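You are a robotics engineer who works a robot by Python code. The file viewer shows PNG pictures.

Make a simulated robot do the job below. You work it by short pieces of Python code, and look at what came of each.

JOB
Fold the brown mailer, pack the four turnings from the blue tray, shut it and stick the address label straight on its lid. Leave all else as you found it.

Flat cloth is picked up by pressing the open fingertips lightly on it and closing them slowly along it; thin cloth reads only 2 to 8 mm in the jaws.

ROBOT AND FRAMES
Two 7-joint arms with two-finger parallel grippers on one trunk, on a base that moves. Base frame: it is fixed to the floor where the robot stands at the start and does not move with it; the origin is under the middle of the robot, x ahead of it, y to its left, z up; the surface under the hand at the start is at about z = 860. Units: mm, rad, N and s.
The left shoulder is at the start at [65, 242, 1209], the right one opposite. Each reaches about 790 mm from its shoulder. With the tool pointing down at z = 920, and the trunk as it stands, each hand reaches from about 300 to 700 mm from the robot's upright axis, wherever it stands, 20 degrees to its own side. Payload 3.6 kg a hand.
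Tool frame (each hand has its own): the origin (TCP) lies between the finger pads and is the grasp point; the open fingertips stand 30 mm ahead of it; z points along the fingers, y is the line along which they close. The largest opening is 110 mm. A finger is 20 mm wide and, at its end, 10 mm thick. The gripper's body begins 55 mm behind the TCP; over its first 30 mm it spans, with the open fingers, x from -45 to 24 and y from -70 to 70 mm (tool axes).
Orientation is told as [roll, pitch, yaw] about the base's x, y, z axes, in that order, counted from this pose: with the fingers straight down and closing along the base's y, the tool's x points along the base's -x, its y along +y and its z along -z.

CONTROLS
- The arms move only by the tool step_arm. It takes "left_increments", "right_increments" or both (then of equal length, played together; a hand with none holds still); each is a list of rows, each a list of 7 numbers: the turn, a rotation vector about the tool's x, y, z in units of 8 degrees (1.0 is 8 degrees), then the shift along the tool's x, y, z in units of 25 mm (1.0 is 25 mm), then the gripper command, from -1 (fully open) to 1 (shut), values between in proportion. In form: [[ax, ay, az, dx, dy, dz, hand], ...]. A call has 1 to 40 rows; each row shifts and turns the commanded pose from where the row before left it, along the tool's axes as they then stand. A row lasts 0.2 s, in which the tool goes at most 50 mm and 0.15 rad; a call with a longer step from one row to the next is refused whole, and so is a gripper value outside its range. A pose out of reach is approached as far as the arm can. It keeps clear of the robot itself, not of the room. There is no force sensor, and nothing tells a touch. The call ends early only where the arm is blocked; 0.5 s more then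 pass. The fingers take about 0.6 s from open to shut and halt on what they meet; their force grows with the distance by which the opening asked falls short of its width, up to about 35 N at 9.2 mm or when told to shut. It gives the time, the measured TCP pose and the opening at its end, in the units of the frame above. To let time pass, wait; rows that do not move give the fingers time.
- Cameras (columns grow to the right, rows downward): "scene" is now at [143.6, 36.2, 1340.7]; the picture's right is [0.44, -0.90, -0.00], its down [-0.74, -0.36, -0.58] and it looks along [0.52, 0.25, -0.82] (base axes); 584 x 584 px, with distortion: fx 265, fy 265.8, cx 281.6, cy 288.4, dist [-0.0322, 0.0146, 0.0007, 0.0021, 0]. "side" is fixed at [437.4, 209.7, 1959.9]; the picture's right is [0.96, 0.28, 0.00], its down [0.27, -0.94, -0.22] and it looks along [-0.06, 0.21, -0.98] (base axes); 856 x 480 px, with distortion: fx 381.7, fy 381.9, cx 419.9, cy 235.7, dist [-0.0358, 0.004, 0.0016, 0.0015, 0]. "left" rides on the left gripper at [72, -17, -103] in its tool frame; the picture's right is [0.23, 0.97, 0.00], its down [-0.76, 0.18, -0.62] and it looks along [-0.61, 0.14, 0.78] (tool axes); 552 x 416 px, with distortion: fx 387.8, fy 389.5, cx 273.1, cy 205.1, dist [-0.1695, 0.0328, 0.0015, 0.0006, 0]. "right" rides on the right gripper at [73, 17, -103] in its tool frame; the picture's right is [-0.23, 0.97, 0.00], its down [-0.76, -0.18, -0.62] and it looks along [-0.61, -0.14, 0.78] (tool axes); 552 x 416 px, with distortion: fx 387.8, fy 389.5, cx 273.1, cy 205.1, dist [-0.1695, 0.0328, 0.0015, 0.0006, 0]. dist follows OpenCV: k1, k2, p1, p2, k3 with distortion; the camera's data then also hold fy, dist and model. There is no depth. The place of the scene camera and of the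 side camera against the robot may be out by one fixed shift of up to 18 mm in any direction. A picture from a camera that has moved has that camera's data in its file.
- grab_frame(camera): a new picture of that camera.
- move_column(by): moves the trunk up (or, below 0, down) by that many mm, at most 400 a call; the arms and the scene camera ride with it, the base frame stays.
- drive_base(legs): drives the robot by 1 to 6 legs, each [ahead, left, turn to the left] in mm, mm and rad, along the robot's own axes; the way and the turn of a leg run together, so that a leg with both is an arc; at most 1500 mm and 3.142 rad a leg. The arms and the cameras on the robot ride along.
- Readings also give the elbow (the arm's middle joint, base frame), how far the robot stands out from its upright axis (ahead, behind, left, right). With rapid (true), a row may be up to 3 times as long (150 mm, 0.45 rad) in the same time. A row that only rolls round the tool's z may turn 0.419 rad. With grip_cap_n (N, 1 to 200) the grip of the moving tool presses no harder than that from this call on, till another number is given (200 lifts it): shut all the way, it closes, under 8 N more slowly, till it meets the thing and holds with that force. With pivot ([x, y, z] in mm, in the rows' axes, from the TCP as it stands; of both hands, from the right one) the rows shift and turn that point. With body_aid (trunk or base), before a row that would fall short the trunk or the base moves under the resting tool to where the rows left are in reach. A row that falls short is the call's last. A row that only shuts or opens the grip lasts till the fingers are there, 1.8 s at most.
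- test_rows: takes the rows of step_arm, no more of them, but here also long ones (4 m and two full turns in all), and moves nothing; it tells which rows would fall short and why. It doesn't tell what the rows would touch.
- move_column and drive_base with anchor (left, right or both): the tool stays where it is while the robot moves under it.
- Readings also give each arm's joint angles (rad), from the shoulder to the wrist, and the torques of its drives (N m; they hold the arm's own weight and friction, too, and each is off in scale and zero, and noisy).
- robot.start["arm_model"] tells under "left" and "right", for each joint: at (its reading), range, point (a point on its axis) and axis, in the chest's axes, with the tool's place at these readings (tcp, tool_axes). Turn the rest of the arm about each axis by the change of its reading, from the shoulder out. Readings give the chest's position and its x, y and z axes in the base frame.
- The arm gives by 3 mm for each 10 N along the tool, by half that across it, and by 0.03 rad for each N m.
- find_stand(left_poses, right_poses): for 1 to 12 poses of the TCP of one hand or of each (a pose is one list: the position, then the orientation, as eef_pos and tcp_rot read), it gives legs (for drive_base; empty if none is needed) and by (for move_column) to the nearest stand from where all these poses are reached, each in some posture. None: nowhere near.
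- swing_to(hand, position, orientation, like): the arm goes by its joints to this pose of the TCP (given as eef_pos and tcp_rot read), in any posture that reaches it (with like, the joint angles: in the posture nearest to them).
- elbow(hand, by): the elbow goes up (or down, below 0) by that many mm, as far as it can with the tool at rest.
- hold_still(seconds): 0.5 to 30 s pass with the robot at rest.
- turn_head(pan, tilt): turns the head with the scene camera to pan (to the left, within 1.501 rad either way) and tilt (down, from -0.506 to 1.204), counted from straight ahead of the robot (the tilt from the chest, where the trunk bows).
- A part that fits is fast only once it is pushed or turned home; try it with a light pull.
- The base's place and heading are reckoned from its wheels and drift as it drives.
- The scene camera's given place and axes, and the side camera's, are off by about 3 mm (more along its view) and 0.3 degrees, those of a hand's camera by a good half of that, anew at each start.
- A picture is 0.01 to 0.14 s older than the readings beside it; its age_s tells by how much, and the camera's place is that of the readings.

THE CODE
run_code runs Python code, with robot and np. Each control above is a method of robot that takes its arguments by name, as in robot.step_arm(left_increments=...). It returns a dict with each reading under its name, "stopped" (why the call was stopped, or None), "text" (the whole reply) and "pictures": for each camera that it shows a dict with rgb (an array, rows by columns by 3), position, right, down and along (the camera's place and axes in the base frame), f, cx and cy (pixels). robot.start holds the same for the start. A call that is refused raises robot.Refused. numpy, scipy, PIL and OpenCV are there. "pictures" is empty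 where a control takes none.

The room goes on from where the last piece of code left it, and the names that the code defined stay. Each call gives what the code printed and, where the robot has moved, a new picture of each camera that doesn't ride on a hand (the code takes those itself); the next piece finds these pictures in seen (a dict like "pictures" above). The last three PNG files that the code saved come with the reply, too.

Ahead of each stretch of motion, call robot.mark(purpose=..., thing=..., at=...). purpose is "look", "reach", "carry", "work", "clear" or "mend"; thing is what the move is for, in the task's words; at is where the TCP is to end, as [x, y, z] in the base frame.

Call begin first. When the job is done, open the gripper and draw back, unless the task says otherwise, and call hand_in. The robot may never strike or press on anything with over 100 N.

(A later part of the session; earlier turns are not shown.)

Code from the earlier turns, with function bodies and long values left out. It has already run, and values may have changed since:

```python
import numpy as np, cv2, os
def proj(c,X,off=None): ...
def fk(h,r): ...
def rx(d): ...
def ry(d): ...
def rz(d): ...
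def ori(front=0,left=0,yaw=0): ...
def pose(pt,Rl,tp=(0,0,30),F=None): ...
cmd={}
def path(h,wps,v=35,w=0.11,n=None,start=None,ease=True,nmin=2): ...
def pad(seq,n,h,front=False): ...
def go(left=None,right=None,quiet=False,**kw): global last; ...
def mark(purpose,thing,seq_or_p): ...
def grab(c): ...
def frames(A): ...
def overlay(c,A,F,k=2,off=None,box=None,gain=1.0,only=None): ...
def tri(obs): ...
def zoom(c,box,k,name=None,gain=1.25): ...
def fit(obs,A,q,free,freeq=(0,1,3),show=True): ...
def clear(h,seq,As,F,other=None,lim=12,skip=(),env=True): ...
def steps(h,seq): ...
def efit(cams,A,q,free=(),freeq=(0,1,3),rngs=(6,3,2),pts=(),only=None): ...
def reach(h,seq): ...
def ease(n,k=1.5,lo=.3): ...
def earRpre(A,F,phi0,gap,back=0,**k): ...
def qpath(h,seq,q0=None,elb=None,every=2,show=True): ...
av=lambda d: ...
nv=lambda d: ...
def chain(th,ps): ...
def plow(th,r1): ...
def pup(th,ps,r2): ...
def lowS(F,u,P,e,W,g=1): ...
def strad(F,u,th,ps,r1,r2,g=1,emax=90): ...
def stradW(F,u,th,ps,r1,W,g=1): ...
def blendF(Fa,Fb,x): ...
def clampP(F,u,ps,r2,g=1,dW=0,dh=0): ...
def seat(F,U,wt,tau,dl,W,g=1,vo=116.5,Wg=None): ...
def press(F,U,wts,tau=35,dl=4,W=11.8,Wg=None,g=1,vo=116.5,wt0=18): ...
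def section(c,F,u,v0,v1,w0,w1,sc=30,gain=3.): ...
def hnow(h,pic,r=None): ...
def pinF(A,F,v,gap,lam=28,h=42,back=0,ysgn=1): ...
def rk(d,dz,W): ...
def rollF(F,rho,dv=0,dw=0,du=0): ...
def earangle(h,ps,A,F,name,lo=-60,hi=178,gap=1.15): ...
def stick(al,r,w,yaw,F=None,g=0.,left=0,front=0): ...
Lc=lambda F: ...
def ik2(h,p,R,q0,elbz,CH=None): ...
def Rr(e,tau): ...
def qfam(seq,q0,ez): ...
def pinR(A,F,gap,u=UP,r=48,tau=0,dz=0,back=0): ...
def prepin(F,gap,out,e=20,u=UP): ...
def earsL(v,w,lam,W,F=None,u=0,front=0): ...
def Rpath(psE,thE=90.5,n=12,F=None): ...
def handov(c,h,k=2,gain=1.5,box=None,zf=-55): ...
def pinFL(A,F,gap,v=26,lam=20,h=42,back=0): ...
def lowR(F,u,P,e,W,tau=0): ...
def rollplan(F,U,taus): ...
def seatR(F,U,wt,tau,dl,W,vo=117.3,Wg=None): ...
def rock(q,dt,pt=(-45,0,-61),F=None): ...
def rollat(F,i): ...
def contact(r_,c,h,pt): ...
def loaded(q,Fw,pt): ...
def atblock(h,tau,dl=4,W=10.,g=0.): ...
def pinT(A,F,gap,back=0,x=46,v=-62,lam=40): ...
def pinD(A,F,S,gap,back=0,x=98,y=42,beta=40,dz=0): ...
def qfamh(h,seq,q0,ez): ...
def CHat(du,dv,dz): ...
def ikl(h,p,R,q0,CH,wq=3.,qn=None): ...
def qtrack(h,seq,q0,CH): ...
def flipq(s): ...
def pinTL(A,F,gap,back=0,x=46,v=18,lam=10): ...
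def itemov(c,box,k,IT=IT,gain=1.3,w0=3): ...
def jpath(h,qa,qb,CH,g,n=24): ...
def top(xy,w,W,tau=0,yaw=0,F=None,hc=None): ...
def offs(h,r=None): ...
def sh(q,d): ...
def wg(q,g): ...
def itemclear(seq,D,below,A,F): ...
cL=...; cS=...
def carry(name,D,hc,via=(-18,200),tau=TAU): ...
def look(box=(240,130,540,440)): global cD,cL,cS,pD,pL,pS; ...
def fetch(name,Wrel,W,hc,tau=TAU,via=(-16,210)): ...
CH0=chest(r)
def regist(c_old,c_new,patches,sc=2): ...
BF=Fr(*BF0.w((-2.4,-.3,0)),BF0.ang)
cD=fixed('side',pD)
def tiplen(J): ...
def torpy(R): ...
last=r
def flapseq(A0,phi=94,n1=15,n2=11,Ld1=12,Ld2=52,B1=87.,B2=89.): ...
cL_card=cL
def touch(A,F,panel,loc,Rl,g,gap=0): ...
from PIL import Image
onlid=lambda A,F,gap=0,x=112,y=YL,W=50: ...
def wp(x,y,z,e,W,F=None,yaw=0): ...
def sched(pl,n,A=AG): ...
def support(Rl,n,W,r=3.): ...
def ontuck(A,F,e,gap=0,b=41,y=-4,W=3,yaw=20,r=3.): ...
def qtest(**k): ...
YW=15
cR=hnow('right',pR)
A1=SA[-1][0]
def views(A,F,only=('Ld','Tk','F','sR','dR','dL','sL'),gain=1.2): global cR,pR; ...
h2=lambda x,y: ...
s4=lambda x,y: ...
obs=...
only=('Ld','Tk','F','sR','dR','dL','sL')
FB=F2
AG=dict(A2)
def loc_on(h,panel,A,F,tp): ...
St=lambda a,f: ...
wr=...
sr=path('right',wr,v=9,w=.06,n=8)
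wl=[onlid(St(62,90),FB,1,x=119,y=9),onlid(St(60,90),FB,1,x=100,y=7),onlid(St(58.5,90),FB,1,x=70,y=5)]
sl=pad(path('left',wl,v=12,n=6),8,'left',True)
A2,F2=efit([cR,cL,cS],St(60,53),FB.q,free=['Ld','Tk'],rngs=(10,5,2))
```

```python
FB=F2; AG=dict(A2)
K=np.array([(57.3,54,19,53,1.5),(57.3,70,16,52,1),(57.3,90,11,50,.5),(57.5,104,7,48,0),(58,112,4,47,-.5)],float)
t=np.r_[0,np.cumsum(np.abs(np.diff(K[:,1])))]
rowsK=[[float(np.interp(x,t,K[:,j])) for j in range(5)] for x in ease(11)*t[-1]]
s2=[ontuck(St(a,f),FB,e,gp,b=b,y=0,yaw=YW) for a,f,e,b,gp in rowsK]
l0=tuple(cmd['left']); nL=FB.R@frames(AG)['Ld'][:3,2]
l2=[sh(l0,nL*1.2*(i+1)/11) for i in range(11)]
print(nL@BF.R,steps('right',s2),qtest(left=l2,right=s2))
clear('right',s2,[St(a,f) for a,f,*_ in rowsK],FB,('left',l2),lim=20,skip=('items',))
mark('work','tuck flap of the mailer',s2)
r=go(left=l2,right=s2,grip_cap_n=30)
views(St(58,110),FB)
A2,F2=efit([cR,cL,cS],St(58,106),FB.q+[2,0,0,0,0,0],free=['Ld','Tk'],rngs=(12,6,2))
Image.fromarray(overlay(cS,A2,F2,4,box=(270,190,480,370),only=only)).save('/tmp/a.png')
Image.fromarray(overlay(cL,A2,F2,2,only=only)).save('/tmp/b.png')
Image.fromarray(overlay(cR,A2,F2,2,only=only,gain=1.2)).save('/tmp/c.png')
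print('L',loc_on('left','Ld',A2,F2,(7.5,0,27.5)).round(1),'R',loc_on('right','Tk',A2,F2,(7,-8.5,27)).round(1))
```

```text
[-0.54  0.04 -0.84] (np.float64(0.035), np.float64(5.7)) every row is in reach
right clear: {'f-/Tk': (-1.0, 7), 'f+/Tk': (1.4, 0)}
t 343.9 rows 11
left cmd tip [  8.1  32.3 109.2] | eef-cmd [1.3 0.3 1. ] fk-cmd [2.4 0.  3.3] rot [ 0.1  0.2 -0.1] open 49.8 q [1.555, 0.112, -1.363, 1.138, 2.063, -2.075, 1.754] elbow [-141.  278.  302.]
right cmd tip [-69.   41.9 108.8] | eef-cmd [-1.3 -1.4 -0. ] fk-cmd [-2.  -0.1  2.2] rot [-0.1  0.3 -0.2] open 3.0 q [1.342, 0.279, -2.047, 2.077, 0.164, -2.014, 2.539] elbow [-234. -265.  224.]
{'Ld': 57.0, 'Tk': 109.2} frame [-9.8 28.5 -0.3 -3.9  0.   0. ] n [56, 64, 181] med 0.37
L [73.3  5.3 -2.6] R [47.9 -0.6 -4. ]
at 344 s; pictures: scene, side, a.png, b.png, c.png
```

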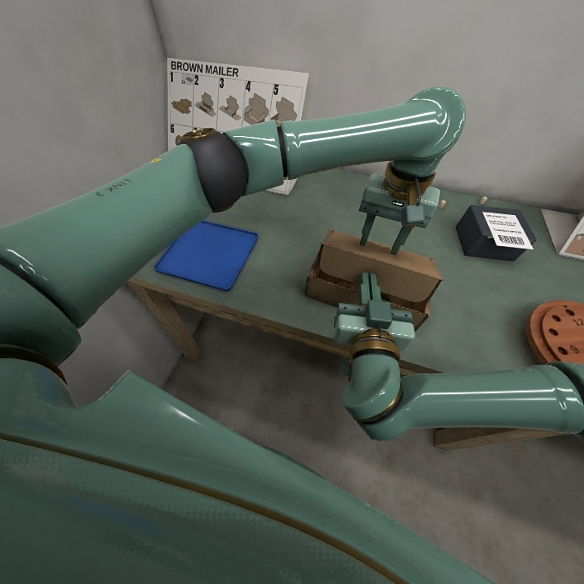

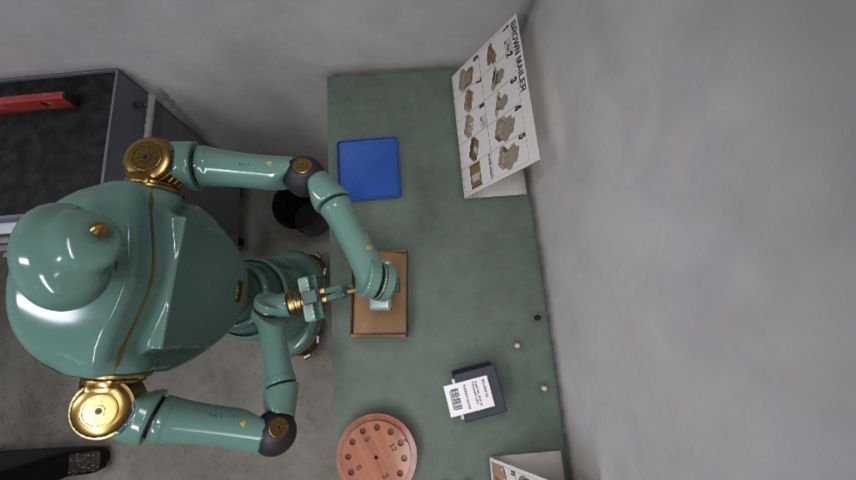

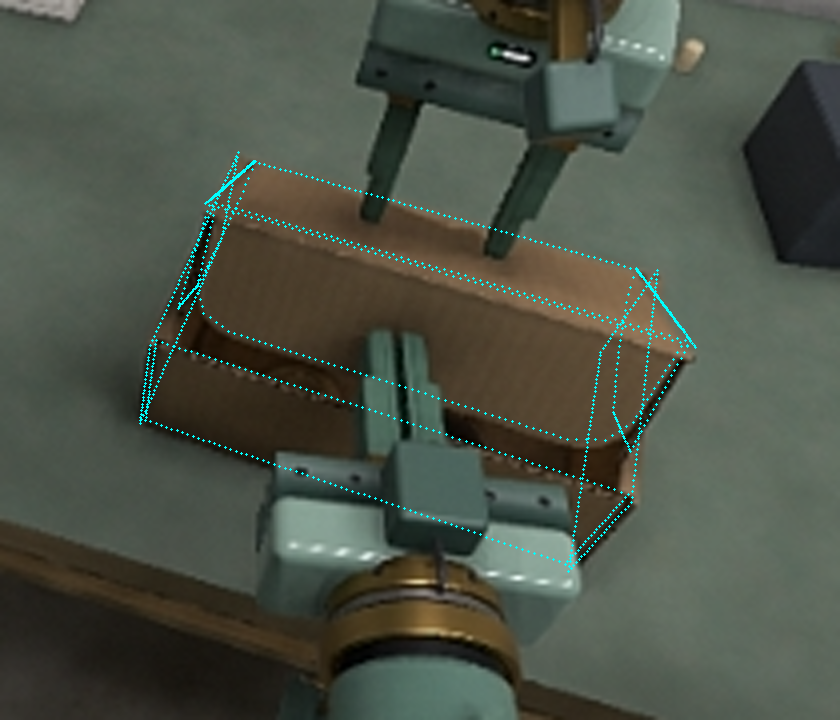

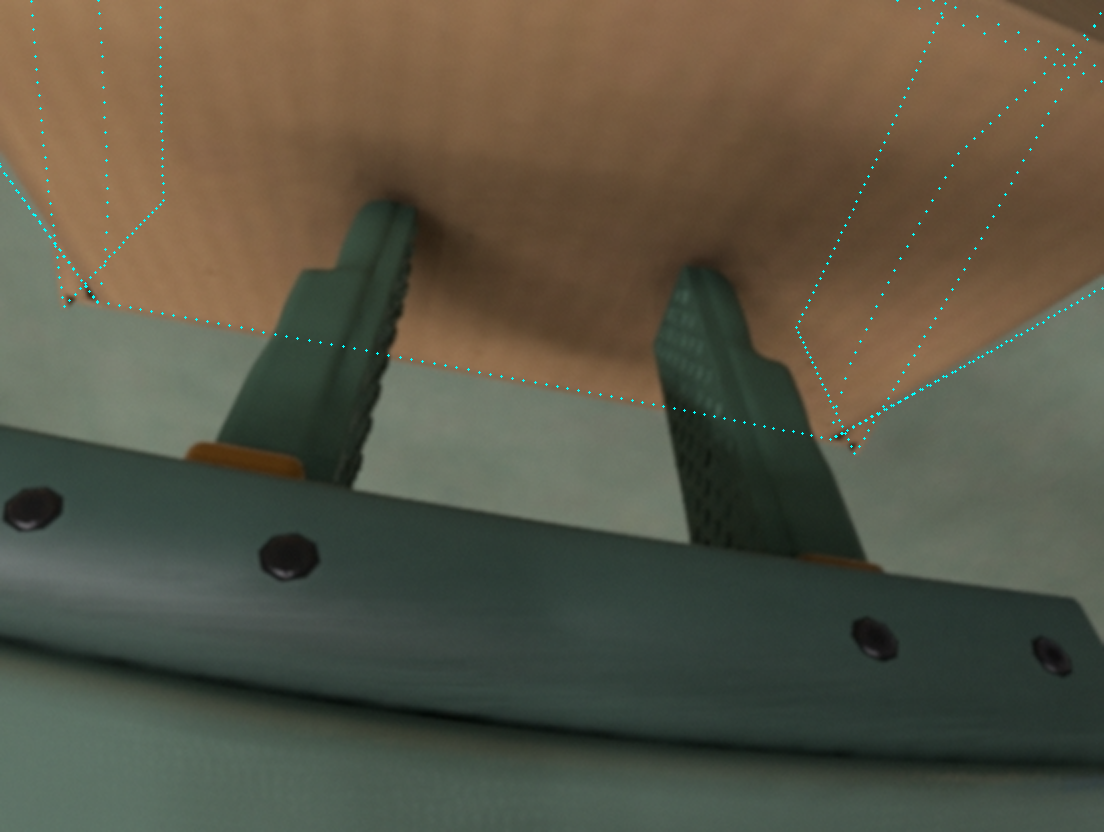

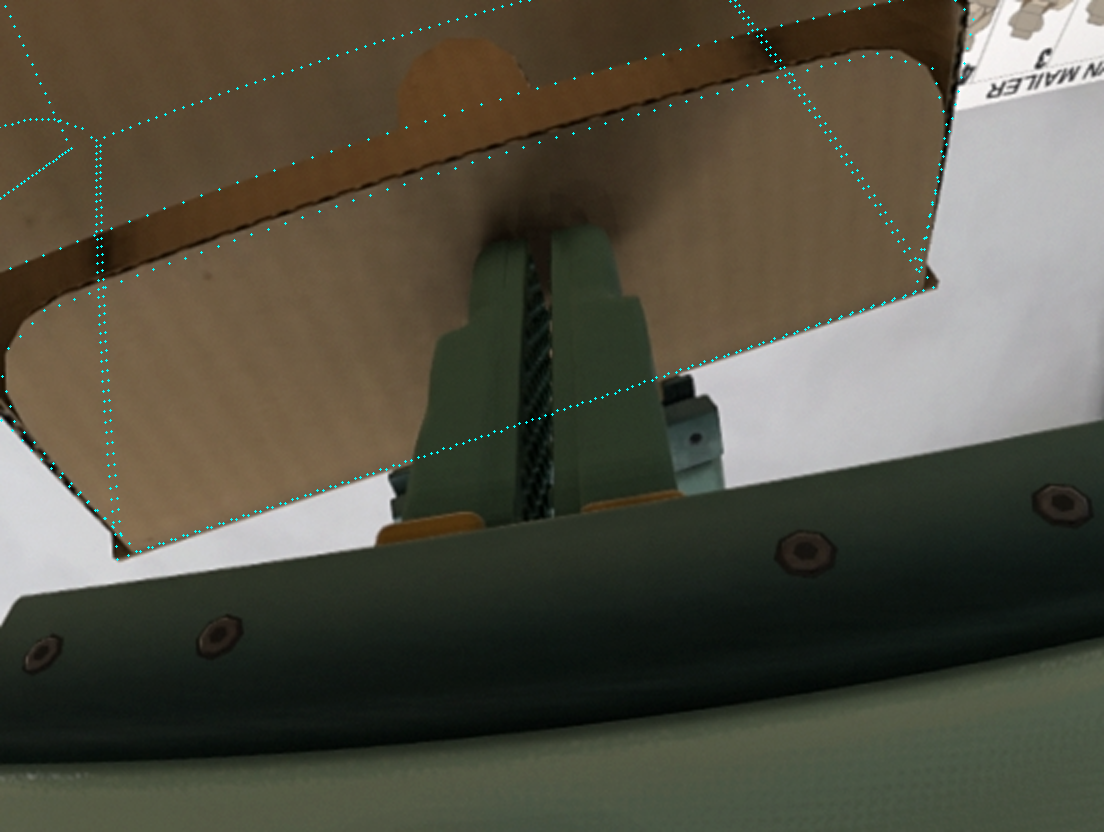

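```python
FB=F2; AG=dict(A2)
dL_=cmd['left'][0]-onlid(St(58,109),FB,0,x=72,y=5)[0]; dR_=cmd['right'][0]-ontuck(St(58,109),FB,4,0,b=47,y=0,yaw=YW)[0]
print((dL_@FB.R).round(1),(dR_@FB.R).round(1))
K=np.array([(58,109,4,47),(62,110,3,45),(66,107,2,42),(69,104.5,2,40)],float)
rowsK=[[float(np.interp(x,K[:,0],K[:,j])) for j in range(4)] for x in 58+ease(7)*11]
s2=[sh(ontuck(St(a,f),FB,e,0,b=b,y=0,yaw=YW),dR_) for a,f,e,b in rowsK]
l2=[sh(onlid(St(a,f),FB,-(a-58)/11*1.0,x=72,y=5),dL_) for a,f,e,b in rowsK]
print(steps('right',s2),qtest(left=l2,right=s2))
clear('right',s2,[St(a,f) for a,f,*_ in rowsK],FB,('left',l2),lim=20,skip=('items',))
mark('work','lid of the mailer',l2)
r=go(left=l2,right=s2,grip_cap_n=30)
look(); pR=grab('right'); cR=hnow('right',pR)
def refit(A,q,free=('Ld','Tk'),rngs=(8,4,2),cams=None):
    A2,F2=efit(cams or [cR,cL,cS],A,q,free=list(free),rngs=rngs)
    Image.fromarray(overlay(cS,A2,F2,4,box=(270,190,480,370),only=only)).save('/tmp/a.png')
    Image.fromarray(overlay(cL,A2,F2,2,only=only)).save('/tmp/b.png')
    Image.fromarray(overlay(cR,A2,F2,2,only=only,gain=1.2)).save('/tmp/c.png')
    return A2,F2
A2,F2=refit(St(69,104),FB.q)
print('L',loc_on('left','Ld',A2,F2,(7.5,0,27.5)).round(1),'R',loc_on('right','Tk',A2,F2,(7,-8.5,27)).round(1))
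```

```text
[-3.1 -0.  -1.7] [ 1.9  0.3 -0.8]
(np.float64(0.008), np.float64(3.6)) every row is in reach
right clear: {'f-/Tk': (-1.0, 0), 'f+/Tk': (0.3, 0), 'f+/F': (6.6, 6), 'f-/F': (6.8, 6)}
t 345.7 rows 7
left cmd tip [ 1.  32.8 96.3] | eef-cmd [3.  0.2 2.2] fk-cmd [ 2.2 -0.9  3.5] rot [-0.  -0.1  0.2] open 49.7 q [1.531, 0.126, -1.372, 1.18, 2.037, -2.053, 1.77] elbow [-144.  285.  297.]
right cmd tip [-75.5  42.4  90.1] | eef-cmd [-1.1  0.3 -1.5] fk-cmd [-1.7 -1.4 -1.1] rot [ 0.2  0.5 -0. ] open 2.9 q [1.255, 0.286, -2.054, 2.018, 0.033, -1.984, 2.532] elbow [-244. -266.  199.]
{'Ld': 67.7, 'Tk': 107.8} frame [-11.9  27.1  -0.3  -4.    0.    0. ] n [51, 66, 188] med 0.33
L [71.1  6.4 -3.3] R [43.5  1.1 -3.7]
at 346 s; pictures: scene, side, a.png, b.png, c.png
```

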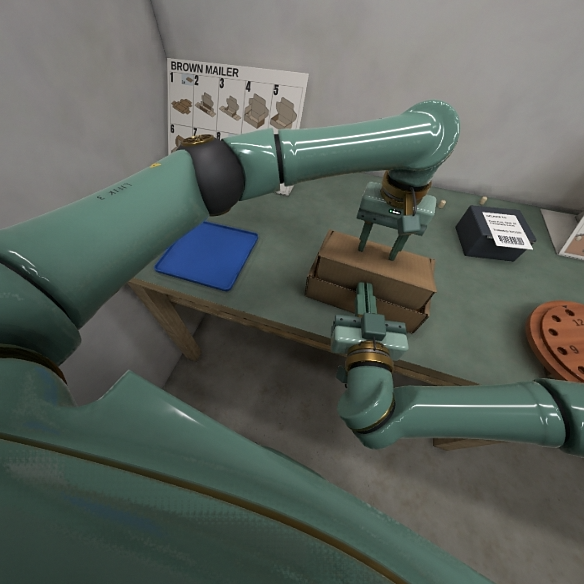

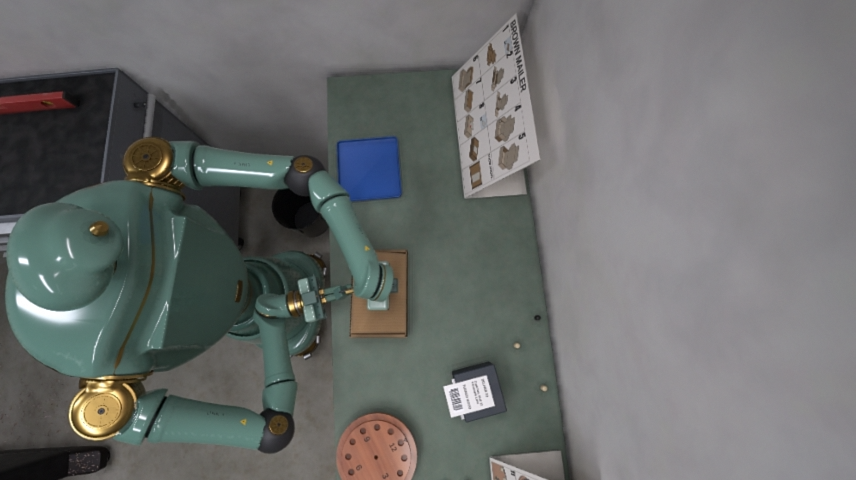

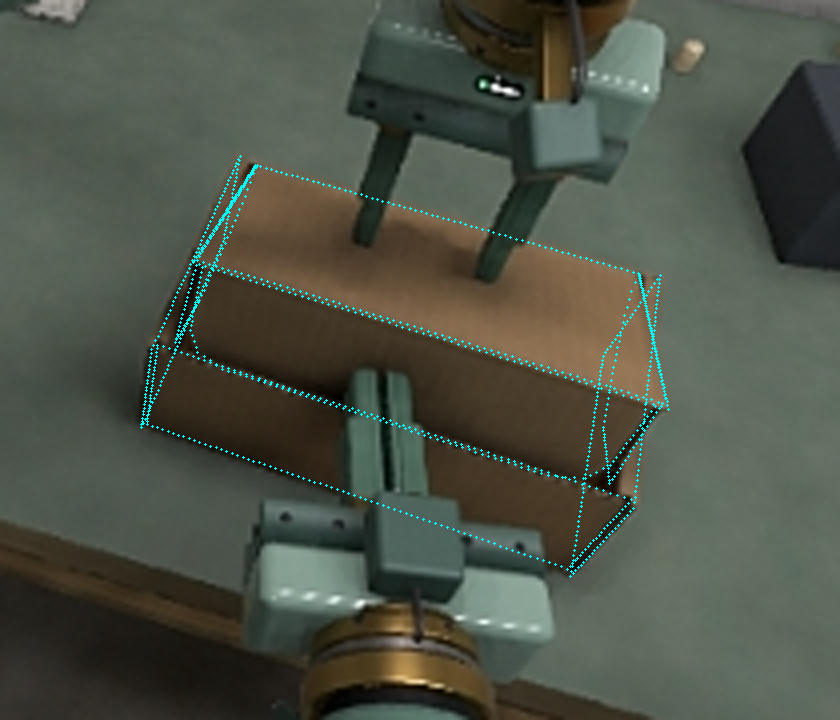

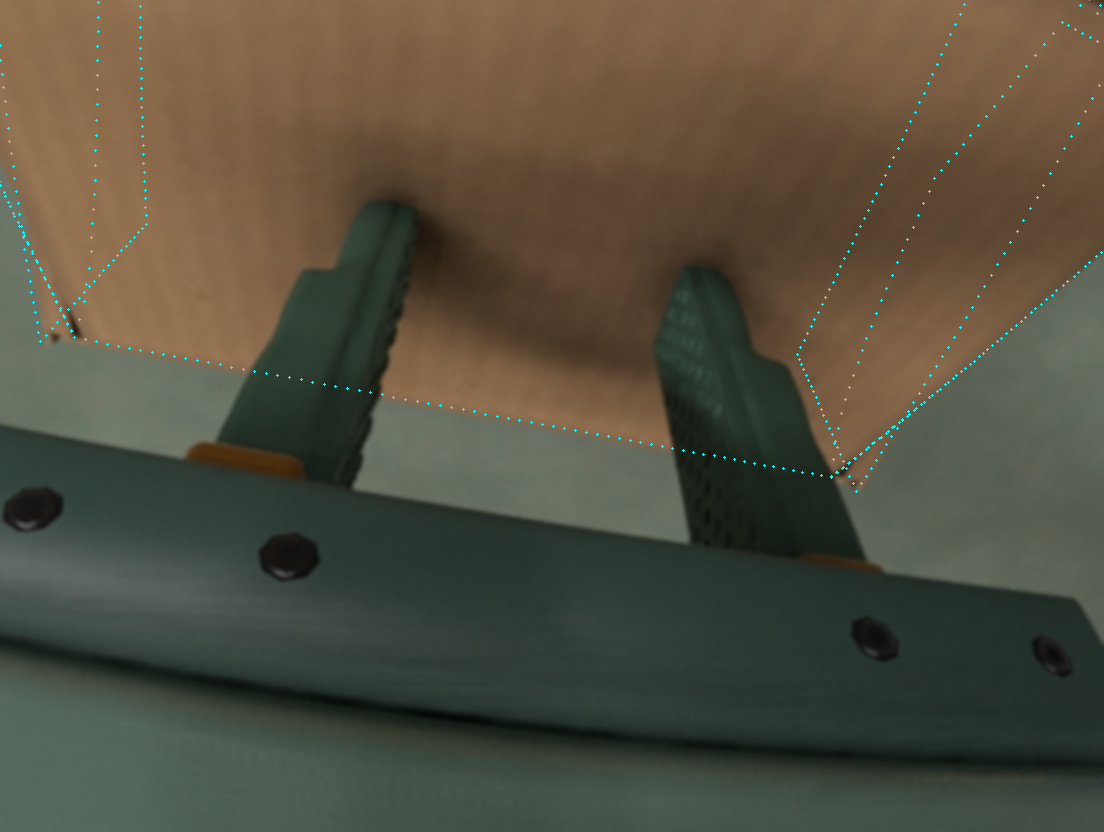

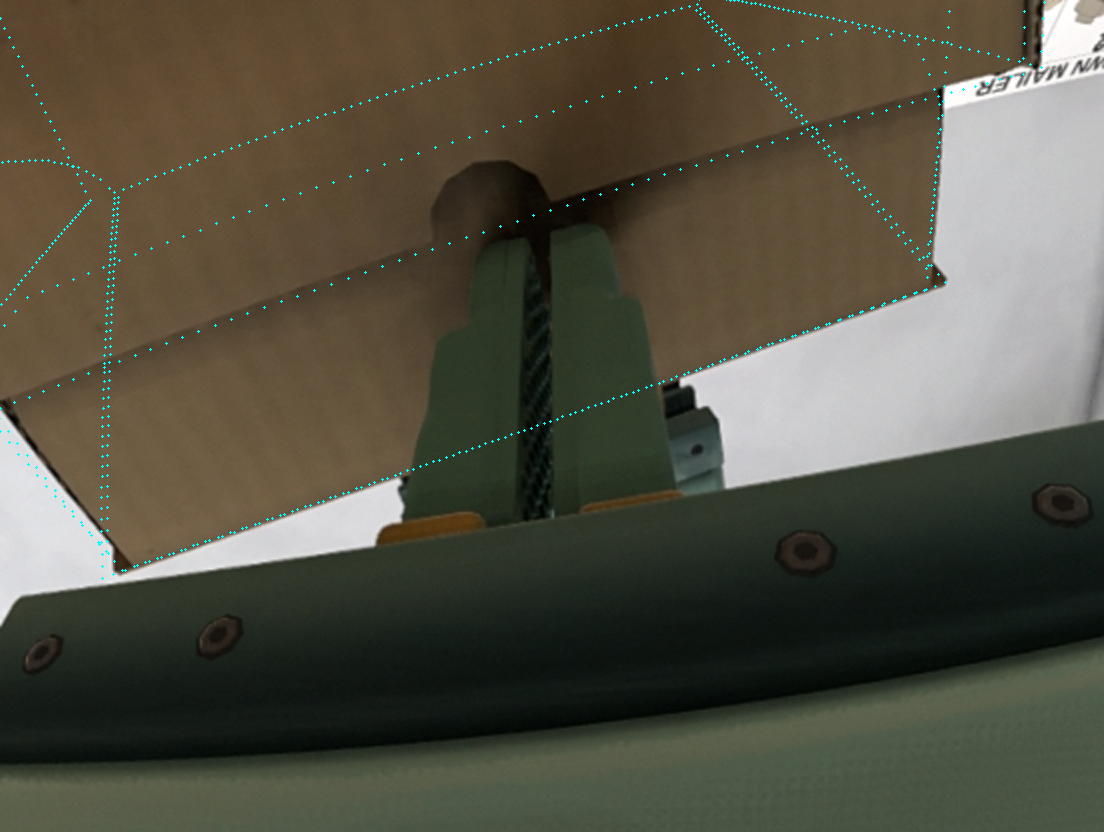

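```python
FB=F2; AG=dict(A2)
Image.fromarray(cv2.resize(cL_card['rgb'],None,fx=2,fy=2,interpolation=cv2.INTER_CUBIC)).save('/tmp/a.png')
zoom(cS,(440,185,560,275),8,'/tmp/b.png',1.0)
zoom(cD,(430,350,520,435),10,'/tmp/c.png',1.0)
```

```text
at 346 s; pictures: a.png, b.png, c.png
```

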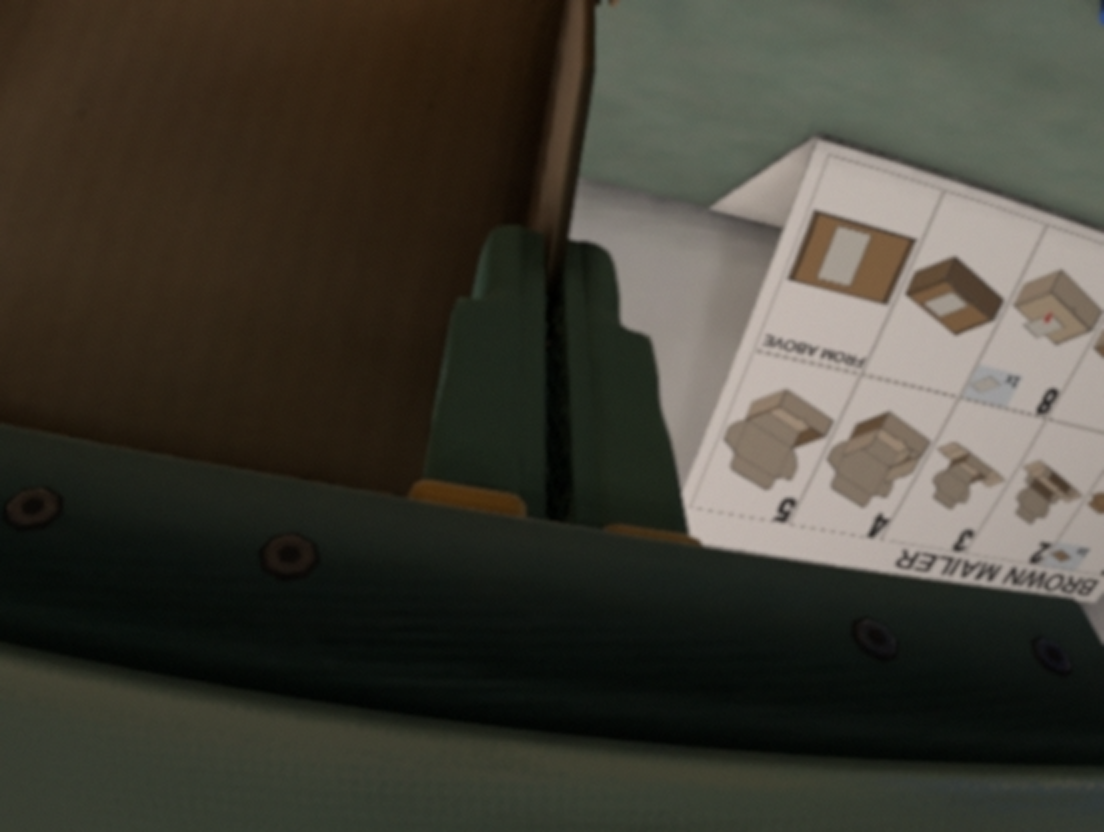

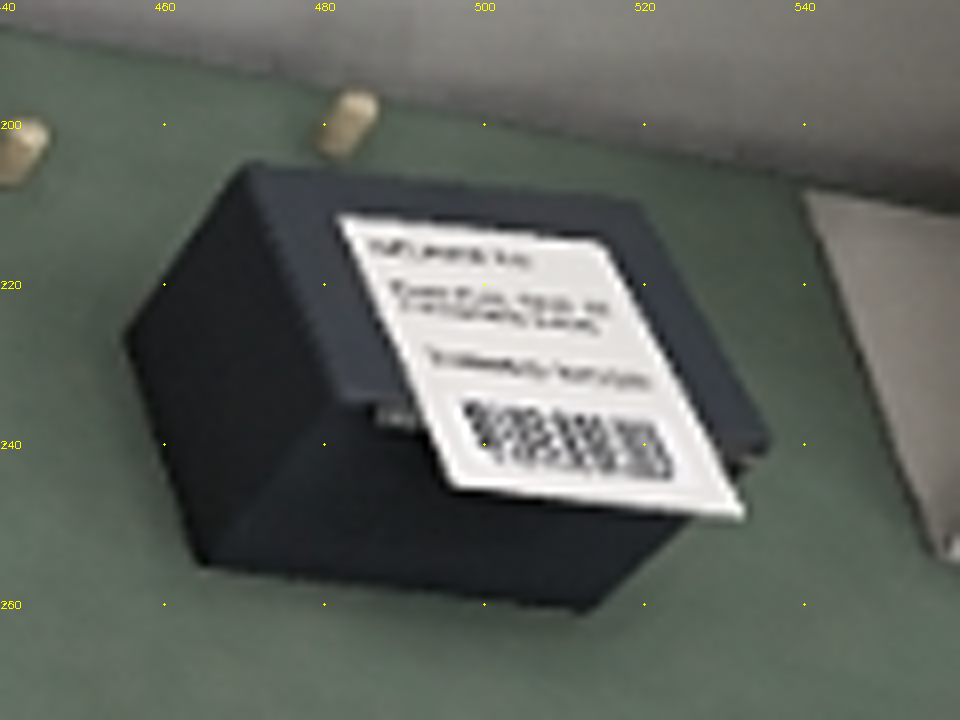

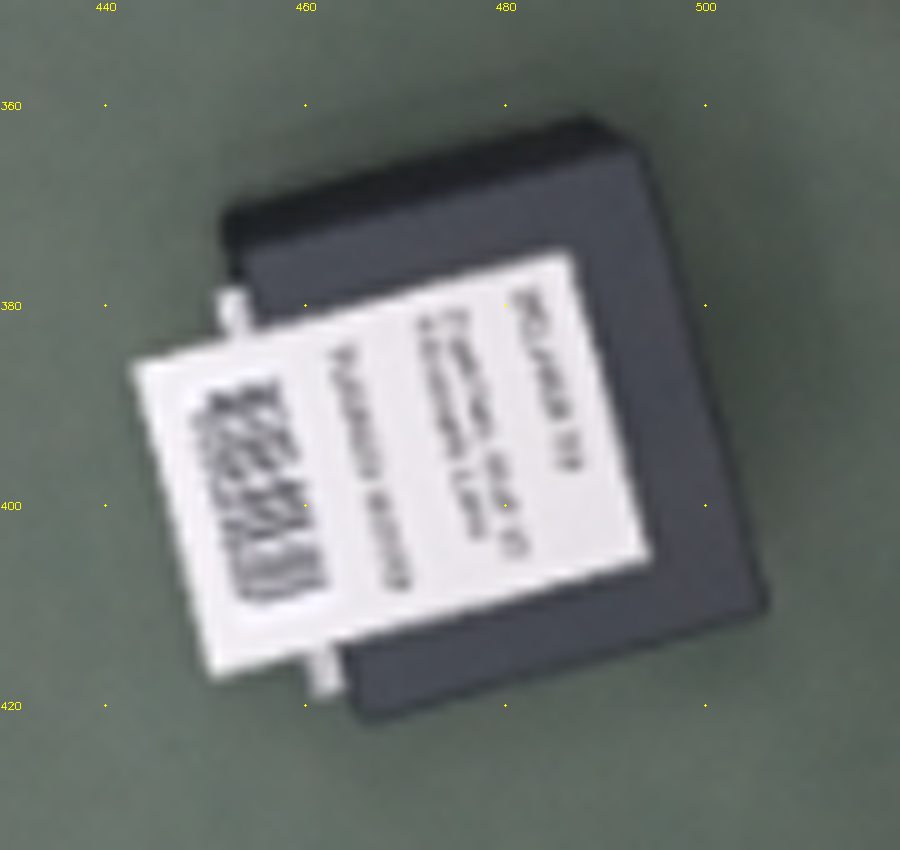

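```python
pc=grab('scene')
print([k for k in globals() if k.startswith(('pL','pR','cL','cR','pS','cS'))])
c=cL_card
im=cv2.resize(c['rgb'][60:200,370:552],None,fx=6,fy=6,interpolation=cv2.INTER_LANCZOS4)[::-1,::-1]
Image.fromarray(np.clip(im*1.4,0,255).astype(np.uint8)).save('/tmp/a.png')
im=cv2.resize(seen['scene']['rgb'][120:200,195:305],None,fx=9,fy=9,interpolation=cv2.INTER_LANCZOS4)
im=cv2.resize(robot.start['pictures']['scene']['rgb'],None,fx=2,fy=2,interpolation=cv2.INTER_LANCZOS4)
Image.fromarray(im).save('/tmp/b.png')
```

```text
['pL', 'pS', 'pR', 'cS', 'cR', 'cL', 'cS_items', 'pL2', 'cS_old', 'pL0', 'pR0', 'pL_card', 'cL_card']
at 346 s; pictures: a.png, b.png
```

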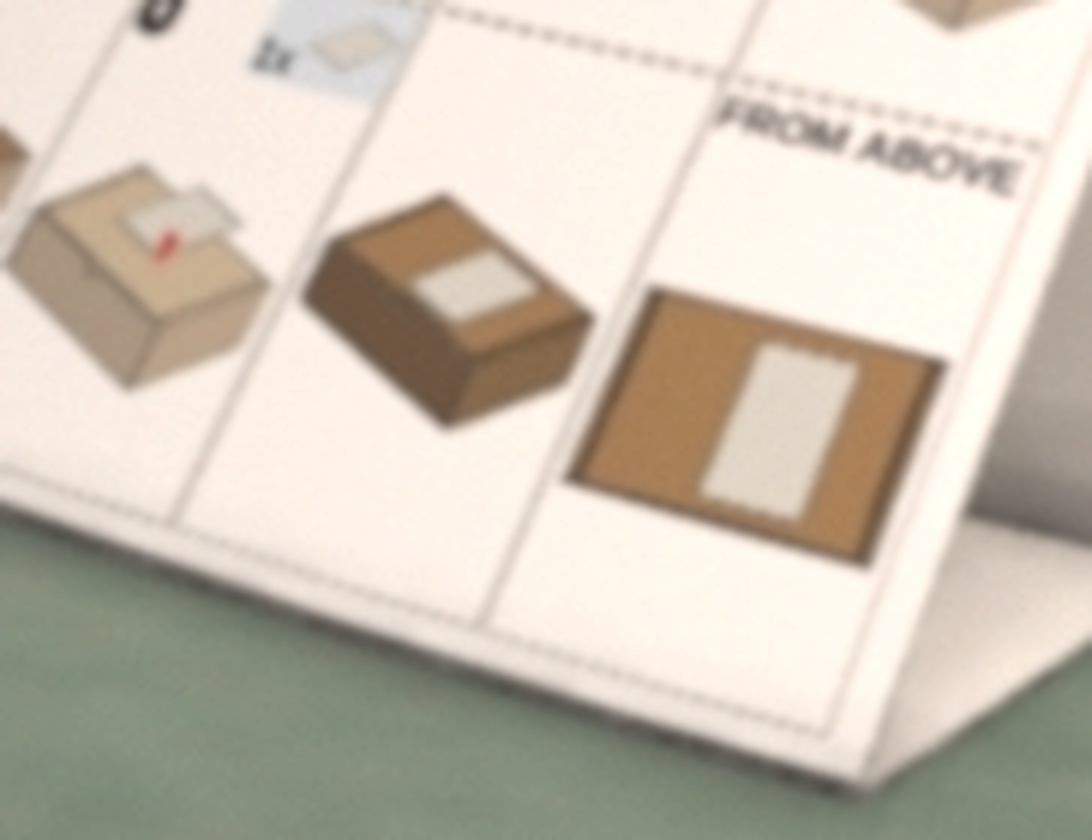

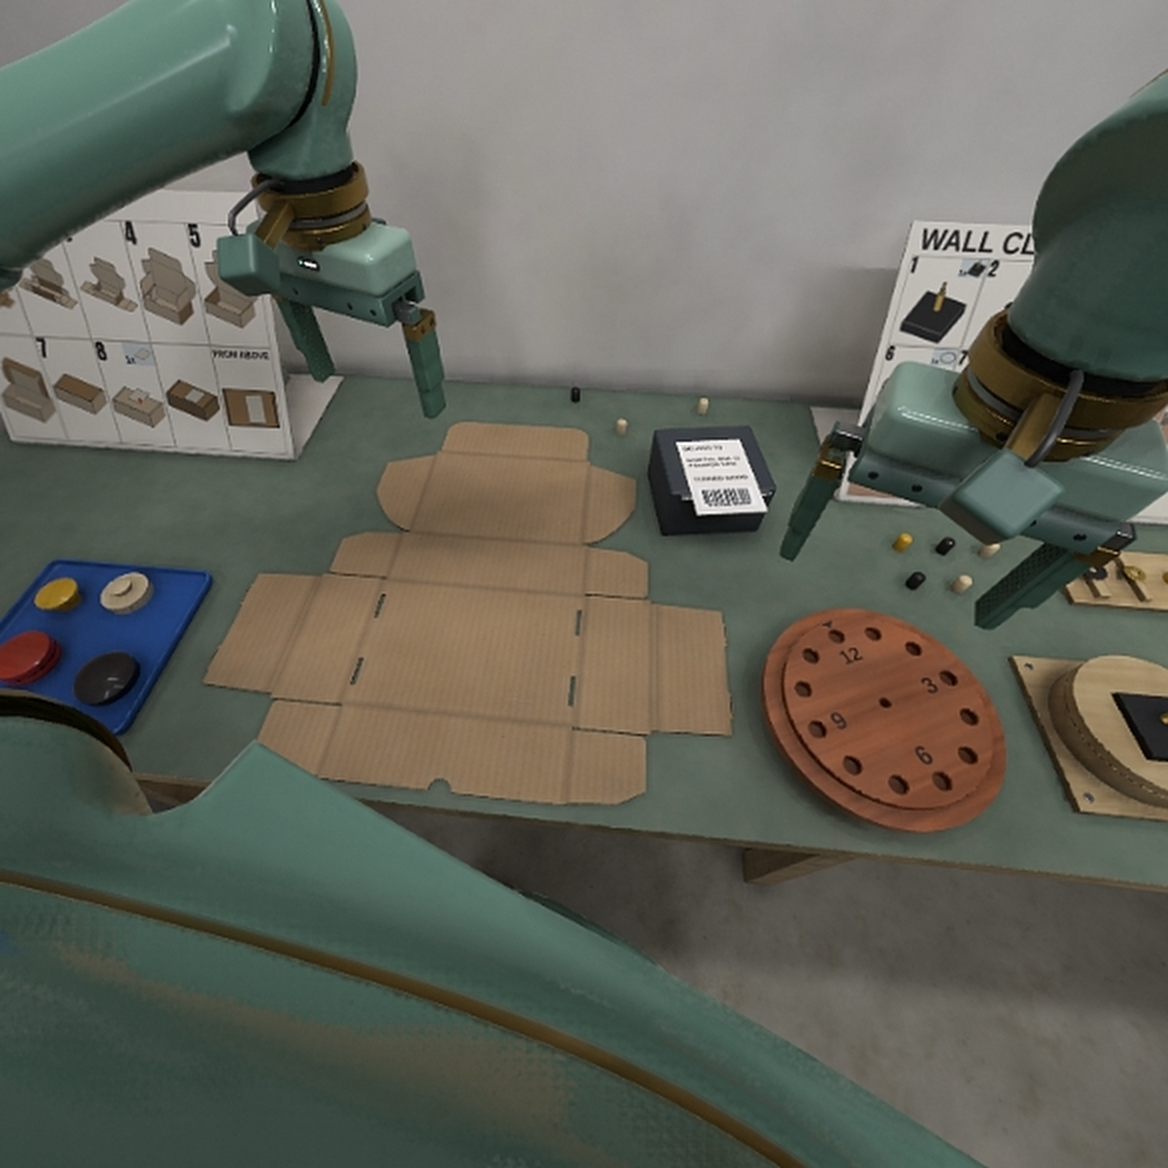

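```python
H=cv2.getPerspectiveTransform(np.float32([(651,286),(948,361),(871,568),(563,481)]),np.float32([(74,117.5),(74,-117.5),(-74,-117.5),(-74,117.5)]))
X=cv2.perspectiveTransform(np.float32([[(762,341),(861,364),(803,522),(699,494)]]),H)[0]; print(X.round(1),X.mean(0))
sS=lambda x,y:np.array([x/8-.5+440,y/8-.5+185]); sD=lambda x,y:np.array([x/10-.5+430,y/10-.5+350])
pairs={'NL':(sS(450,489),sD(128,363)),'NR':(sS(748,520),sD(211,682)),'FL':(sS(335,214),sD(568,251)),'FR':(sS(602,241),sD(654,560)),
 'dNL':(sS(341,399),sD(243,254)),'dNR':(sS(771,442),sD(362,723)),'dFL':(sS(250,163),sD(639,146)),'dFR':(sS(639,201),sD(771,607))}
LB={}
for k,(a,b) in pairs.items():
    X=tri([(cS,a),(cD,b)]); LB[k]=BF.l(X); print(k,LB[k].round(1),np.linalg.norm(proj(cS,X[None])[0]-a).round(2),np.linalg.norm(proj(cD,X[None])[0]-b).round(2))
```

```text
[[ 55.2  19.3]
 [ 56.8 -57.5]
 [-57.2 -60.2]
 [-57.9  18.6]] [ -0.78 -19.95]
NL [ 137.1 -220.8   72.8] 0.07 0.05
NR [ 151.6 -297.6   72.3] 0.39 0.28
FL [ 251.7 -201.6   73.4] 0.3 0.26
FR [ 265.2 -277.4   73.3] 0.19 0.16
dNL [ 168.8 -197.1   70.3] 0.0 0.0
dNR [ 188.4 -310.3   71.5] 0.29 0.22
dFL [ 272.6 -178.7   71.6] 0.2 0.18
dFR [ 293.3 -292.1   71.4] 0.3 0.26
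at 346 s; pictures: none, as the robot has not moved
```

```python
NE=(LB['NL']+LB['NR'])/2; FE=(LB['FL']+LB['FR'])/2; dl=FE-NE; PSI=np.degrees(np.arctan2(dl[1],dl[0])); print(NE,FE,np.linalg.norm(dl),PSI)
def oriL(e,psi,roll): return rz(psi)@ry(e)@rx(roll)@ori(front=90)
def lp(pt,e,psi,roll,W,F=None): return (*pose(pt,oriL(e,psi,roll),F=F or BF),float(W))
ul=np.array([np.cos(np.radians(PSI)),np.sin(np.radians(PSI)),0])
print(oriL(6,0,90).round(2))
for ro in (90,-90):
    wr=[lp((-100,34,91),3,10,0,3),lp((-110,-25,98),6,6,ro*.1,6),lp((-92,-115,108),9,2,ro*.35,12),lp((-10,-205,108),9,4,ro*.7,20),lp(NE-70*ul+[0,0,14],7,PSI,ro*.95,26),lp(NE-25*ul+[0,0,3],6,PSI,ro,28)]
    sr=path('right',wr,v=32,w=.125)
    Q=qtrack('right',sr+[lp(NE+18*ul,6,PSI,ro,28)],last['right_joint angles'],CH0); print(ro,len(sr),Q[::4].round(2),Q[-1].round(2),Q[:,7].max()); reach('right',sr)
    clear('right',sr,St(75,98),FB,('left',tuple(cmd['left'])),lim=25,skip=('items',)); print(qtest(right=sr))
    pl=[lp((-40,-20,89),6,0,ro,0,FB)]; print(qtrack('right',pl,Q[-1,:7],CH0).round(2))
```

```text
[ 144.37 -259.22   72.52] [ 258.47 -239.52   73.38] 115.78831284766143 9.795834623208107
[[-0.    0.1   0.99]
 [ 1.    0.    0.  ]
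 [-0.    0.99 -0.1 ]]
90 19 [[   0.98    0.38   -1.79    2.05   -0.23   -1.78    2.2     0.   -298.56 -285.85  143.76]
 [   0.46    0.62   -1.23    2.3    -0.42   -1.44    2.      0.   -430.42 -341.81   95.02]
 [   0.13    0.61   -0.63    2.3    -0.28   -1.      1.97    0.01 -503.43 -338.44   80.98]
 [   0.17    0.5    -0.28    2.06    0.15   -0.66    1.83    0.   -484.89 -317.37   69.78]
 [   0.46    0.59   -0.39    1.57    0.61   -0.25    1.69    0.   -417.22 -348.69  104.43]] [   0.76    0.49   -0.62    1.16    0.72   -0.07    1.6     0.   -339.24 -323.49  130.81] 0.006473034274506517
right wrist-shoulder 289 6 498 18
right clear: {'f-/Tk': (5.3, 0), 'body/clock': (5.7, 18), 'f-/F': (6.8, 0), 'f+/F': (8.0, 0), 'f+/Tk': (8.6, 0), 'f-/Ld': (11.6, 0), 'f+/Ld': (14.1, 0), 'wrist/clock': (19.1, 18), 'f+/dR': (22.2, 6), 'f-/sR': (22.6, 5), 'f-/mR': (24.8, 5)}
every row is in reach
[[  -0.02   -0.16   -0.66    1.94   -0.92   -0.79    2.61    0.02 -521.6  -102.03   40.63]]
-90 19 [[   0.98    0.38   -1.79    2.05   -0.23   -1.78    2.2     0.   -298.54 -285.84  143.78]
 [   0.69    0.67   -1.46    2.3    -0.31   -1.61    1.63    0.   -388.06 -357.96  125.12]
 [   0.78    0.92   -1.39    2.3    -0.24   -1.39    1.25    0.   -404.74 -416.76  181.34]
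 [   0.95    1.03   -1.4     2.06   -0.31   -0.99    0.87    0.   -401.1  -438.85  223.53]
 [   1.01    0.94   -1.36    1.56   -0.81   -0.49    0.79    0.   -373.28 -423.54  218.71]] [   1.06    0.67   -1.3     1.16   -1.12   -0.33    0.92    0.   -314.94 -366.52  195.95] 0.006600765300163403
right wrist-shoulder 288 6 498 18
right clear: {'f-/Tk': (5.3, 0), 'body/clock': (6.1, 18), 'f-/F': (6.8, 0), 'f+/F': (8.0, 0), 'f+/Tk': (8.5, 0), 'f-/Ld': (11.6, 0), 'f+/Ld': (14.1, 0), 'wrist/clock': (19.5, 18), 'cam/clock': (22.0, 18), 'f+/dR': (22.5, 6), 'f+/sR': (23.9, 5), 'f+/mR': (24.8, 5), 'f+/iR': (24.8, 5), 'f+/eFR': (24.9, 5)}
every row is in reach
[[   0.46    0.22   -1.16    1.94   -0.52   -1.49    0.09    0.   -402.33 -227.07   56.55]]
at 346 s; pictures: scene, side
```

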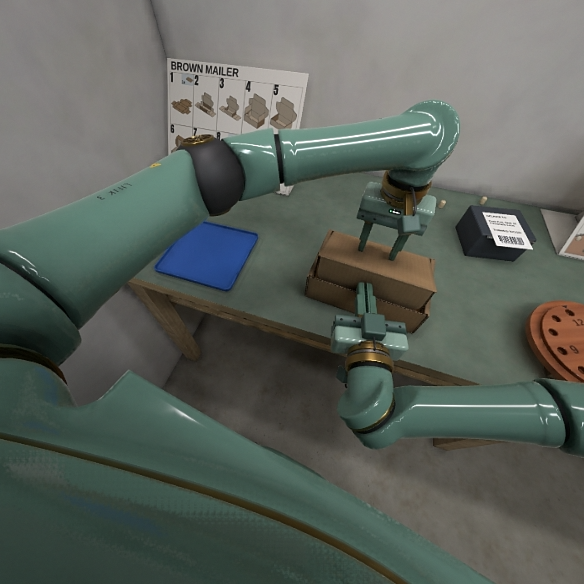

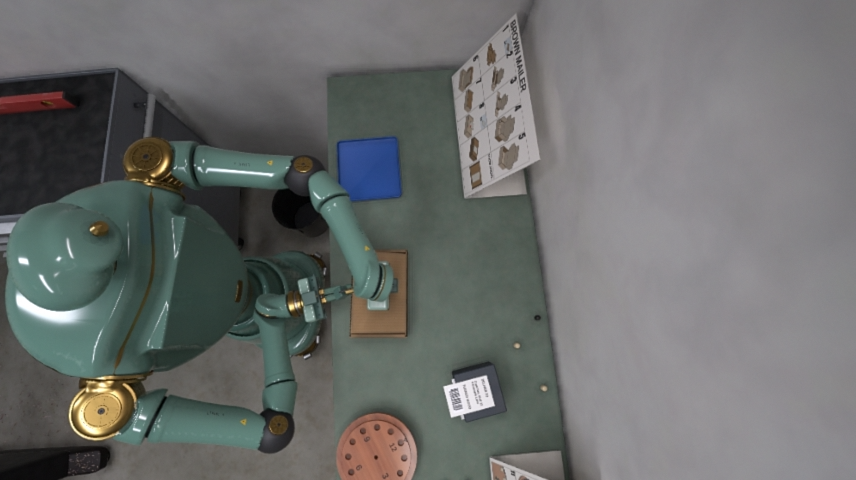

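```python
ro=-90; EL=9
wr=[lp((-100,36,91),3,11,0,3),lp((-111,-25,98),6,7,ro*.1,6),lp((-93,-115,110),9,3,ro*.35,12),lp((-10,-205,112),11,4,ro*.7,20),lp(NE-70*ul+[0,0,20],11,PSI,ro*.95,26),lp(NE-22*ul+[0,0,4],EL,PSI,ro,28)]
sr=path('right',wr,v=32,w=.125)
d0=cmd['left'][0]-onlid(St(69,100),FB,0,x=72,y=6)[0]; print((d0@FB.R).round(1))
d1=FB.R@np.array([0,0,-4.8])
l2=[tuple(cmd['left'])]*2+[sh(onlid(St(69+21*x,100),FB,0,x=72,y=6),d0*(1-x)+d1*x) for x in ease(9)]
As=[St(68,100)]*2+[St(68+22*x,100-10*x) for x in ease(9)]; As=As+[As[-1]]*(len(sr)-len(As))
clear('right',sr,As,FB,('left',l2),lim=22,skip=('items',)); print(steps('right',sr),qtest(left=l2,right=sr),BF.l(l2[-1][0]+30*l2[-1][1][:,2]))
mark('work','lid of the mailer',l2)
r=go(left=l2,right=sr,grip_cap_n=30)
look(); pR=grab('right'); cR=hnow('right',pR)
A2,F2=refit(St(90,90),FB.q,free=('Ld',),cams=[cL,cS])
Image.fromarray(cv2.resize(cR['rgb'],None,fx=2,fy=2,interpolation=cv2.INTER_CUBIC)).save('/tmp/c.png')
print('L',loc_on('left','Ld',A2,F2,(7.5,0,27.5)).round(1))
```

```text
[-1.5  0.6 -2.7]
right clear: {'f-/Tk': (5.0, 0), 'f-/F': (6.9, 0), 'f+/F': (8.3, 0), 'f+/Tk': (8.3, 0), 'body/clock': (13.2, 18), 'f+/Ld': (19.4, 5)}
(np.float64(0.109), np.float64(29.7)) every row is in reach [-3.63 32.56 68.55]
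t 350.5 rows 19
left cmd tip [-3.6 32.6 68.5] | eef-cmd [-0.5  0.5  2. ] fk-cmd [-1.5 -0.8  2.8] rot [-0.2  0.2  0.1] open 49.8 q [1.47, 0.129, -1.382, 1.194, 1.965, -2.0, 1.749] elbow [-146.  283.  281.]
right cmd tip [ 122.7 -263.    76.5] | eef-cmd [1.5 0.2 4.4] fk-cmd [ 0.5 -1.   5.9] rot [-0.9  0.9 -0.3] open 27.6 q [1.571, 0.759, -2.154, 1.419, -0.649, -0.717, 1.185] elbow [-293. -395.  298.]
{'Ld': 89.5} frame [-14.4  27.5  -0.3  -3.8   0.    0. ] n [74, 147] med 0.31
L [70.5  5.6 -1.2]
at 350 s; pictures: scene, side, a.png, b.png, c.png
```

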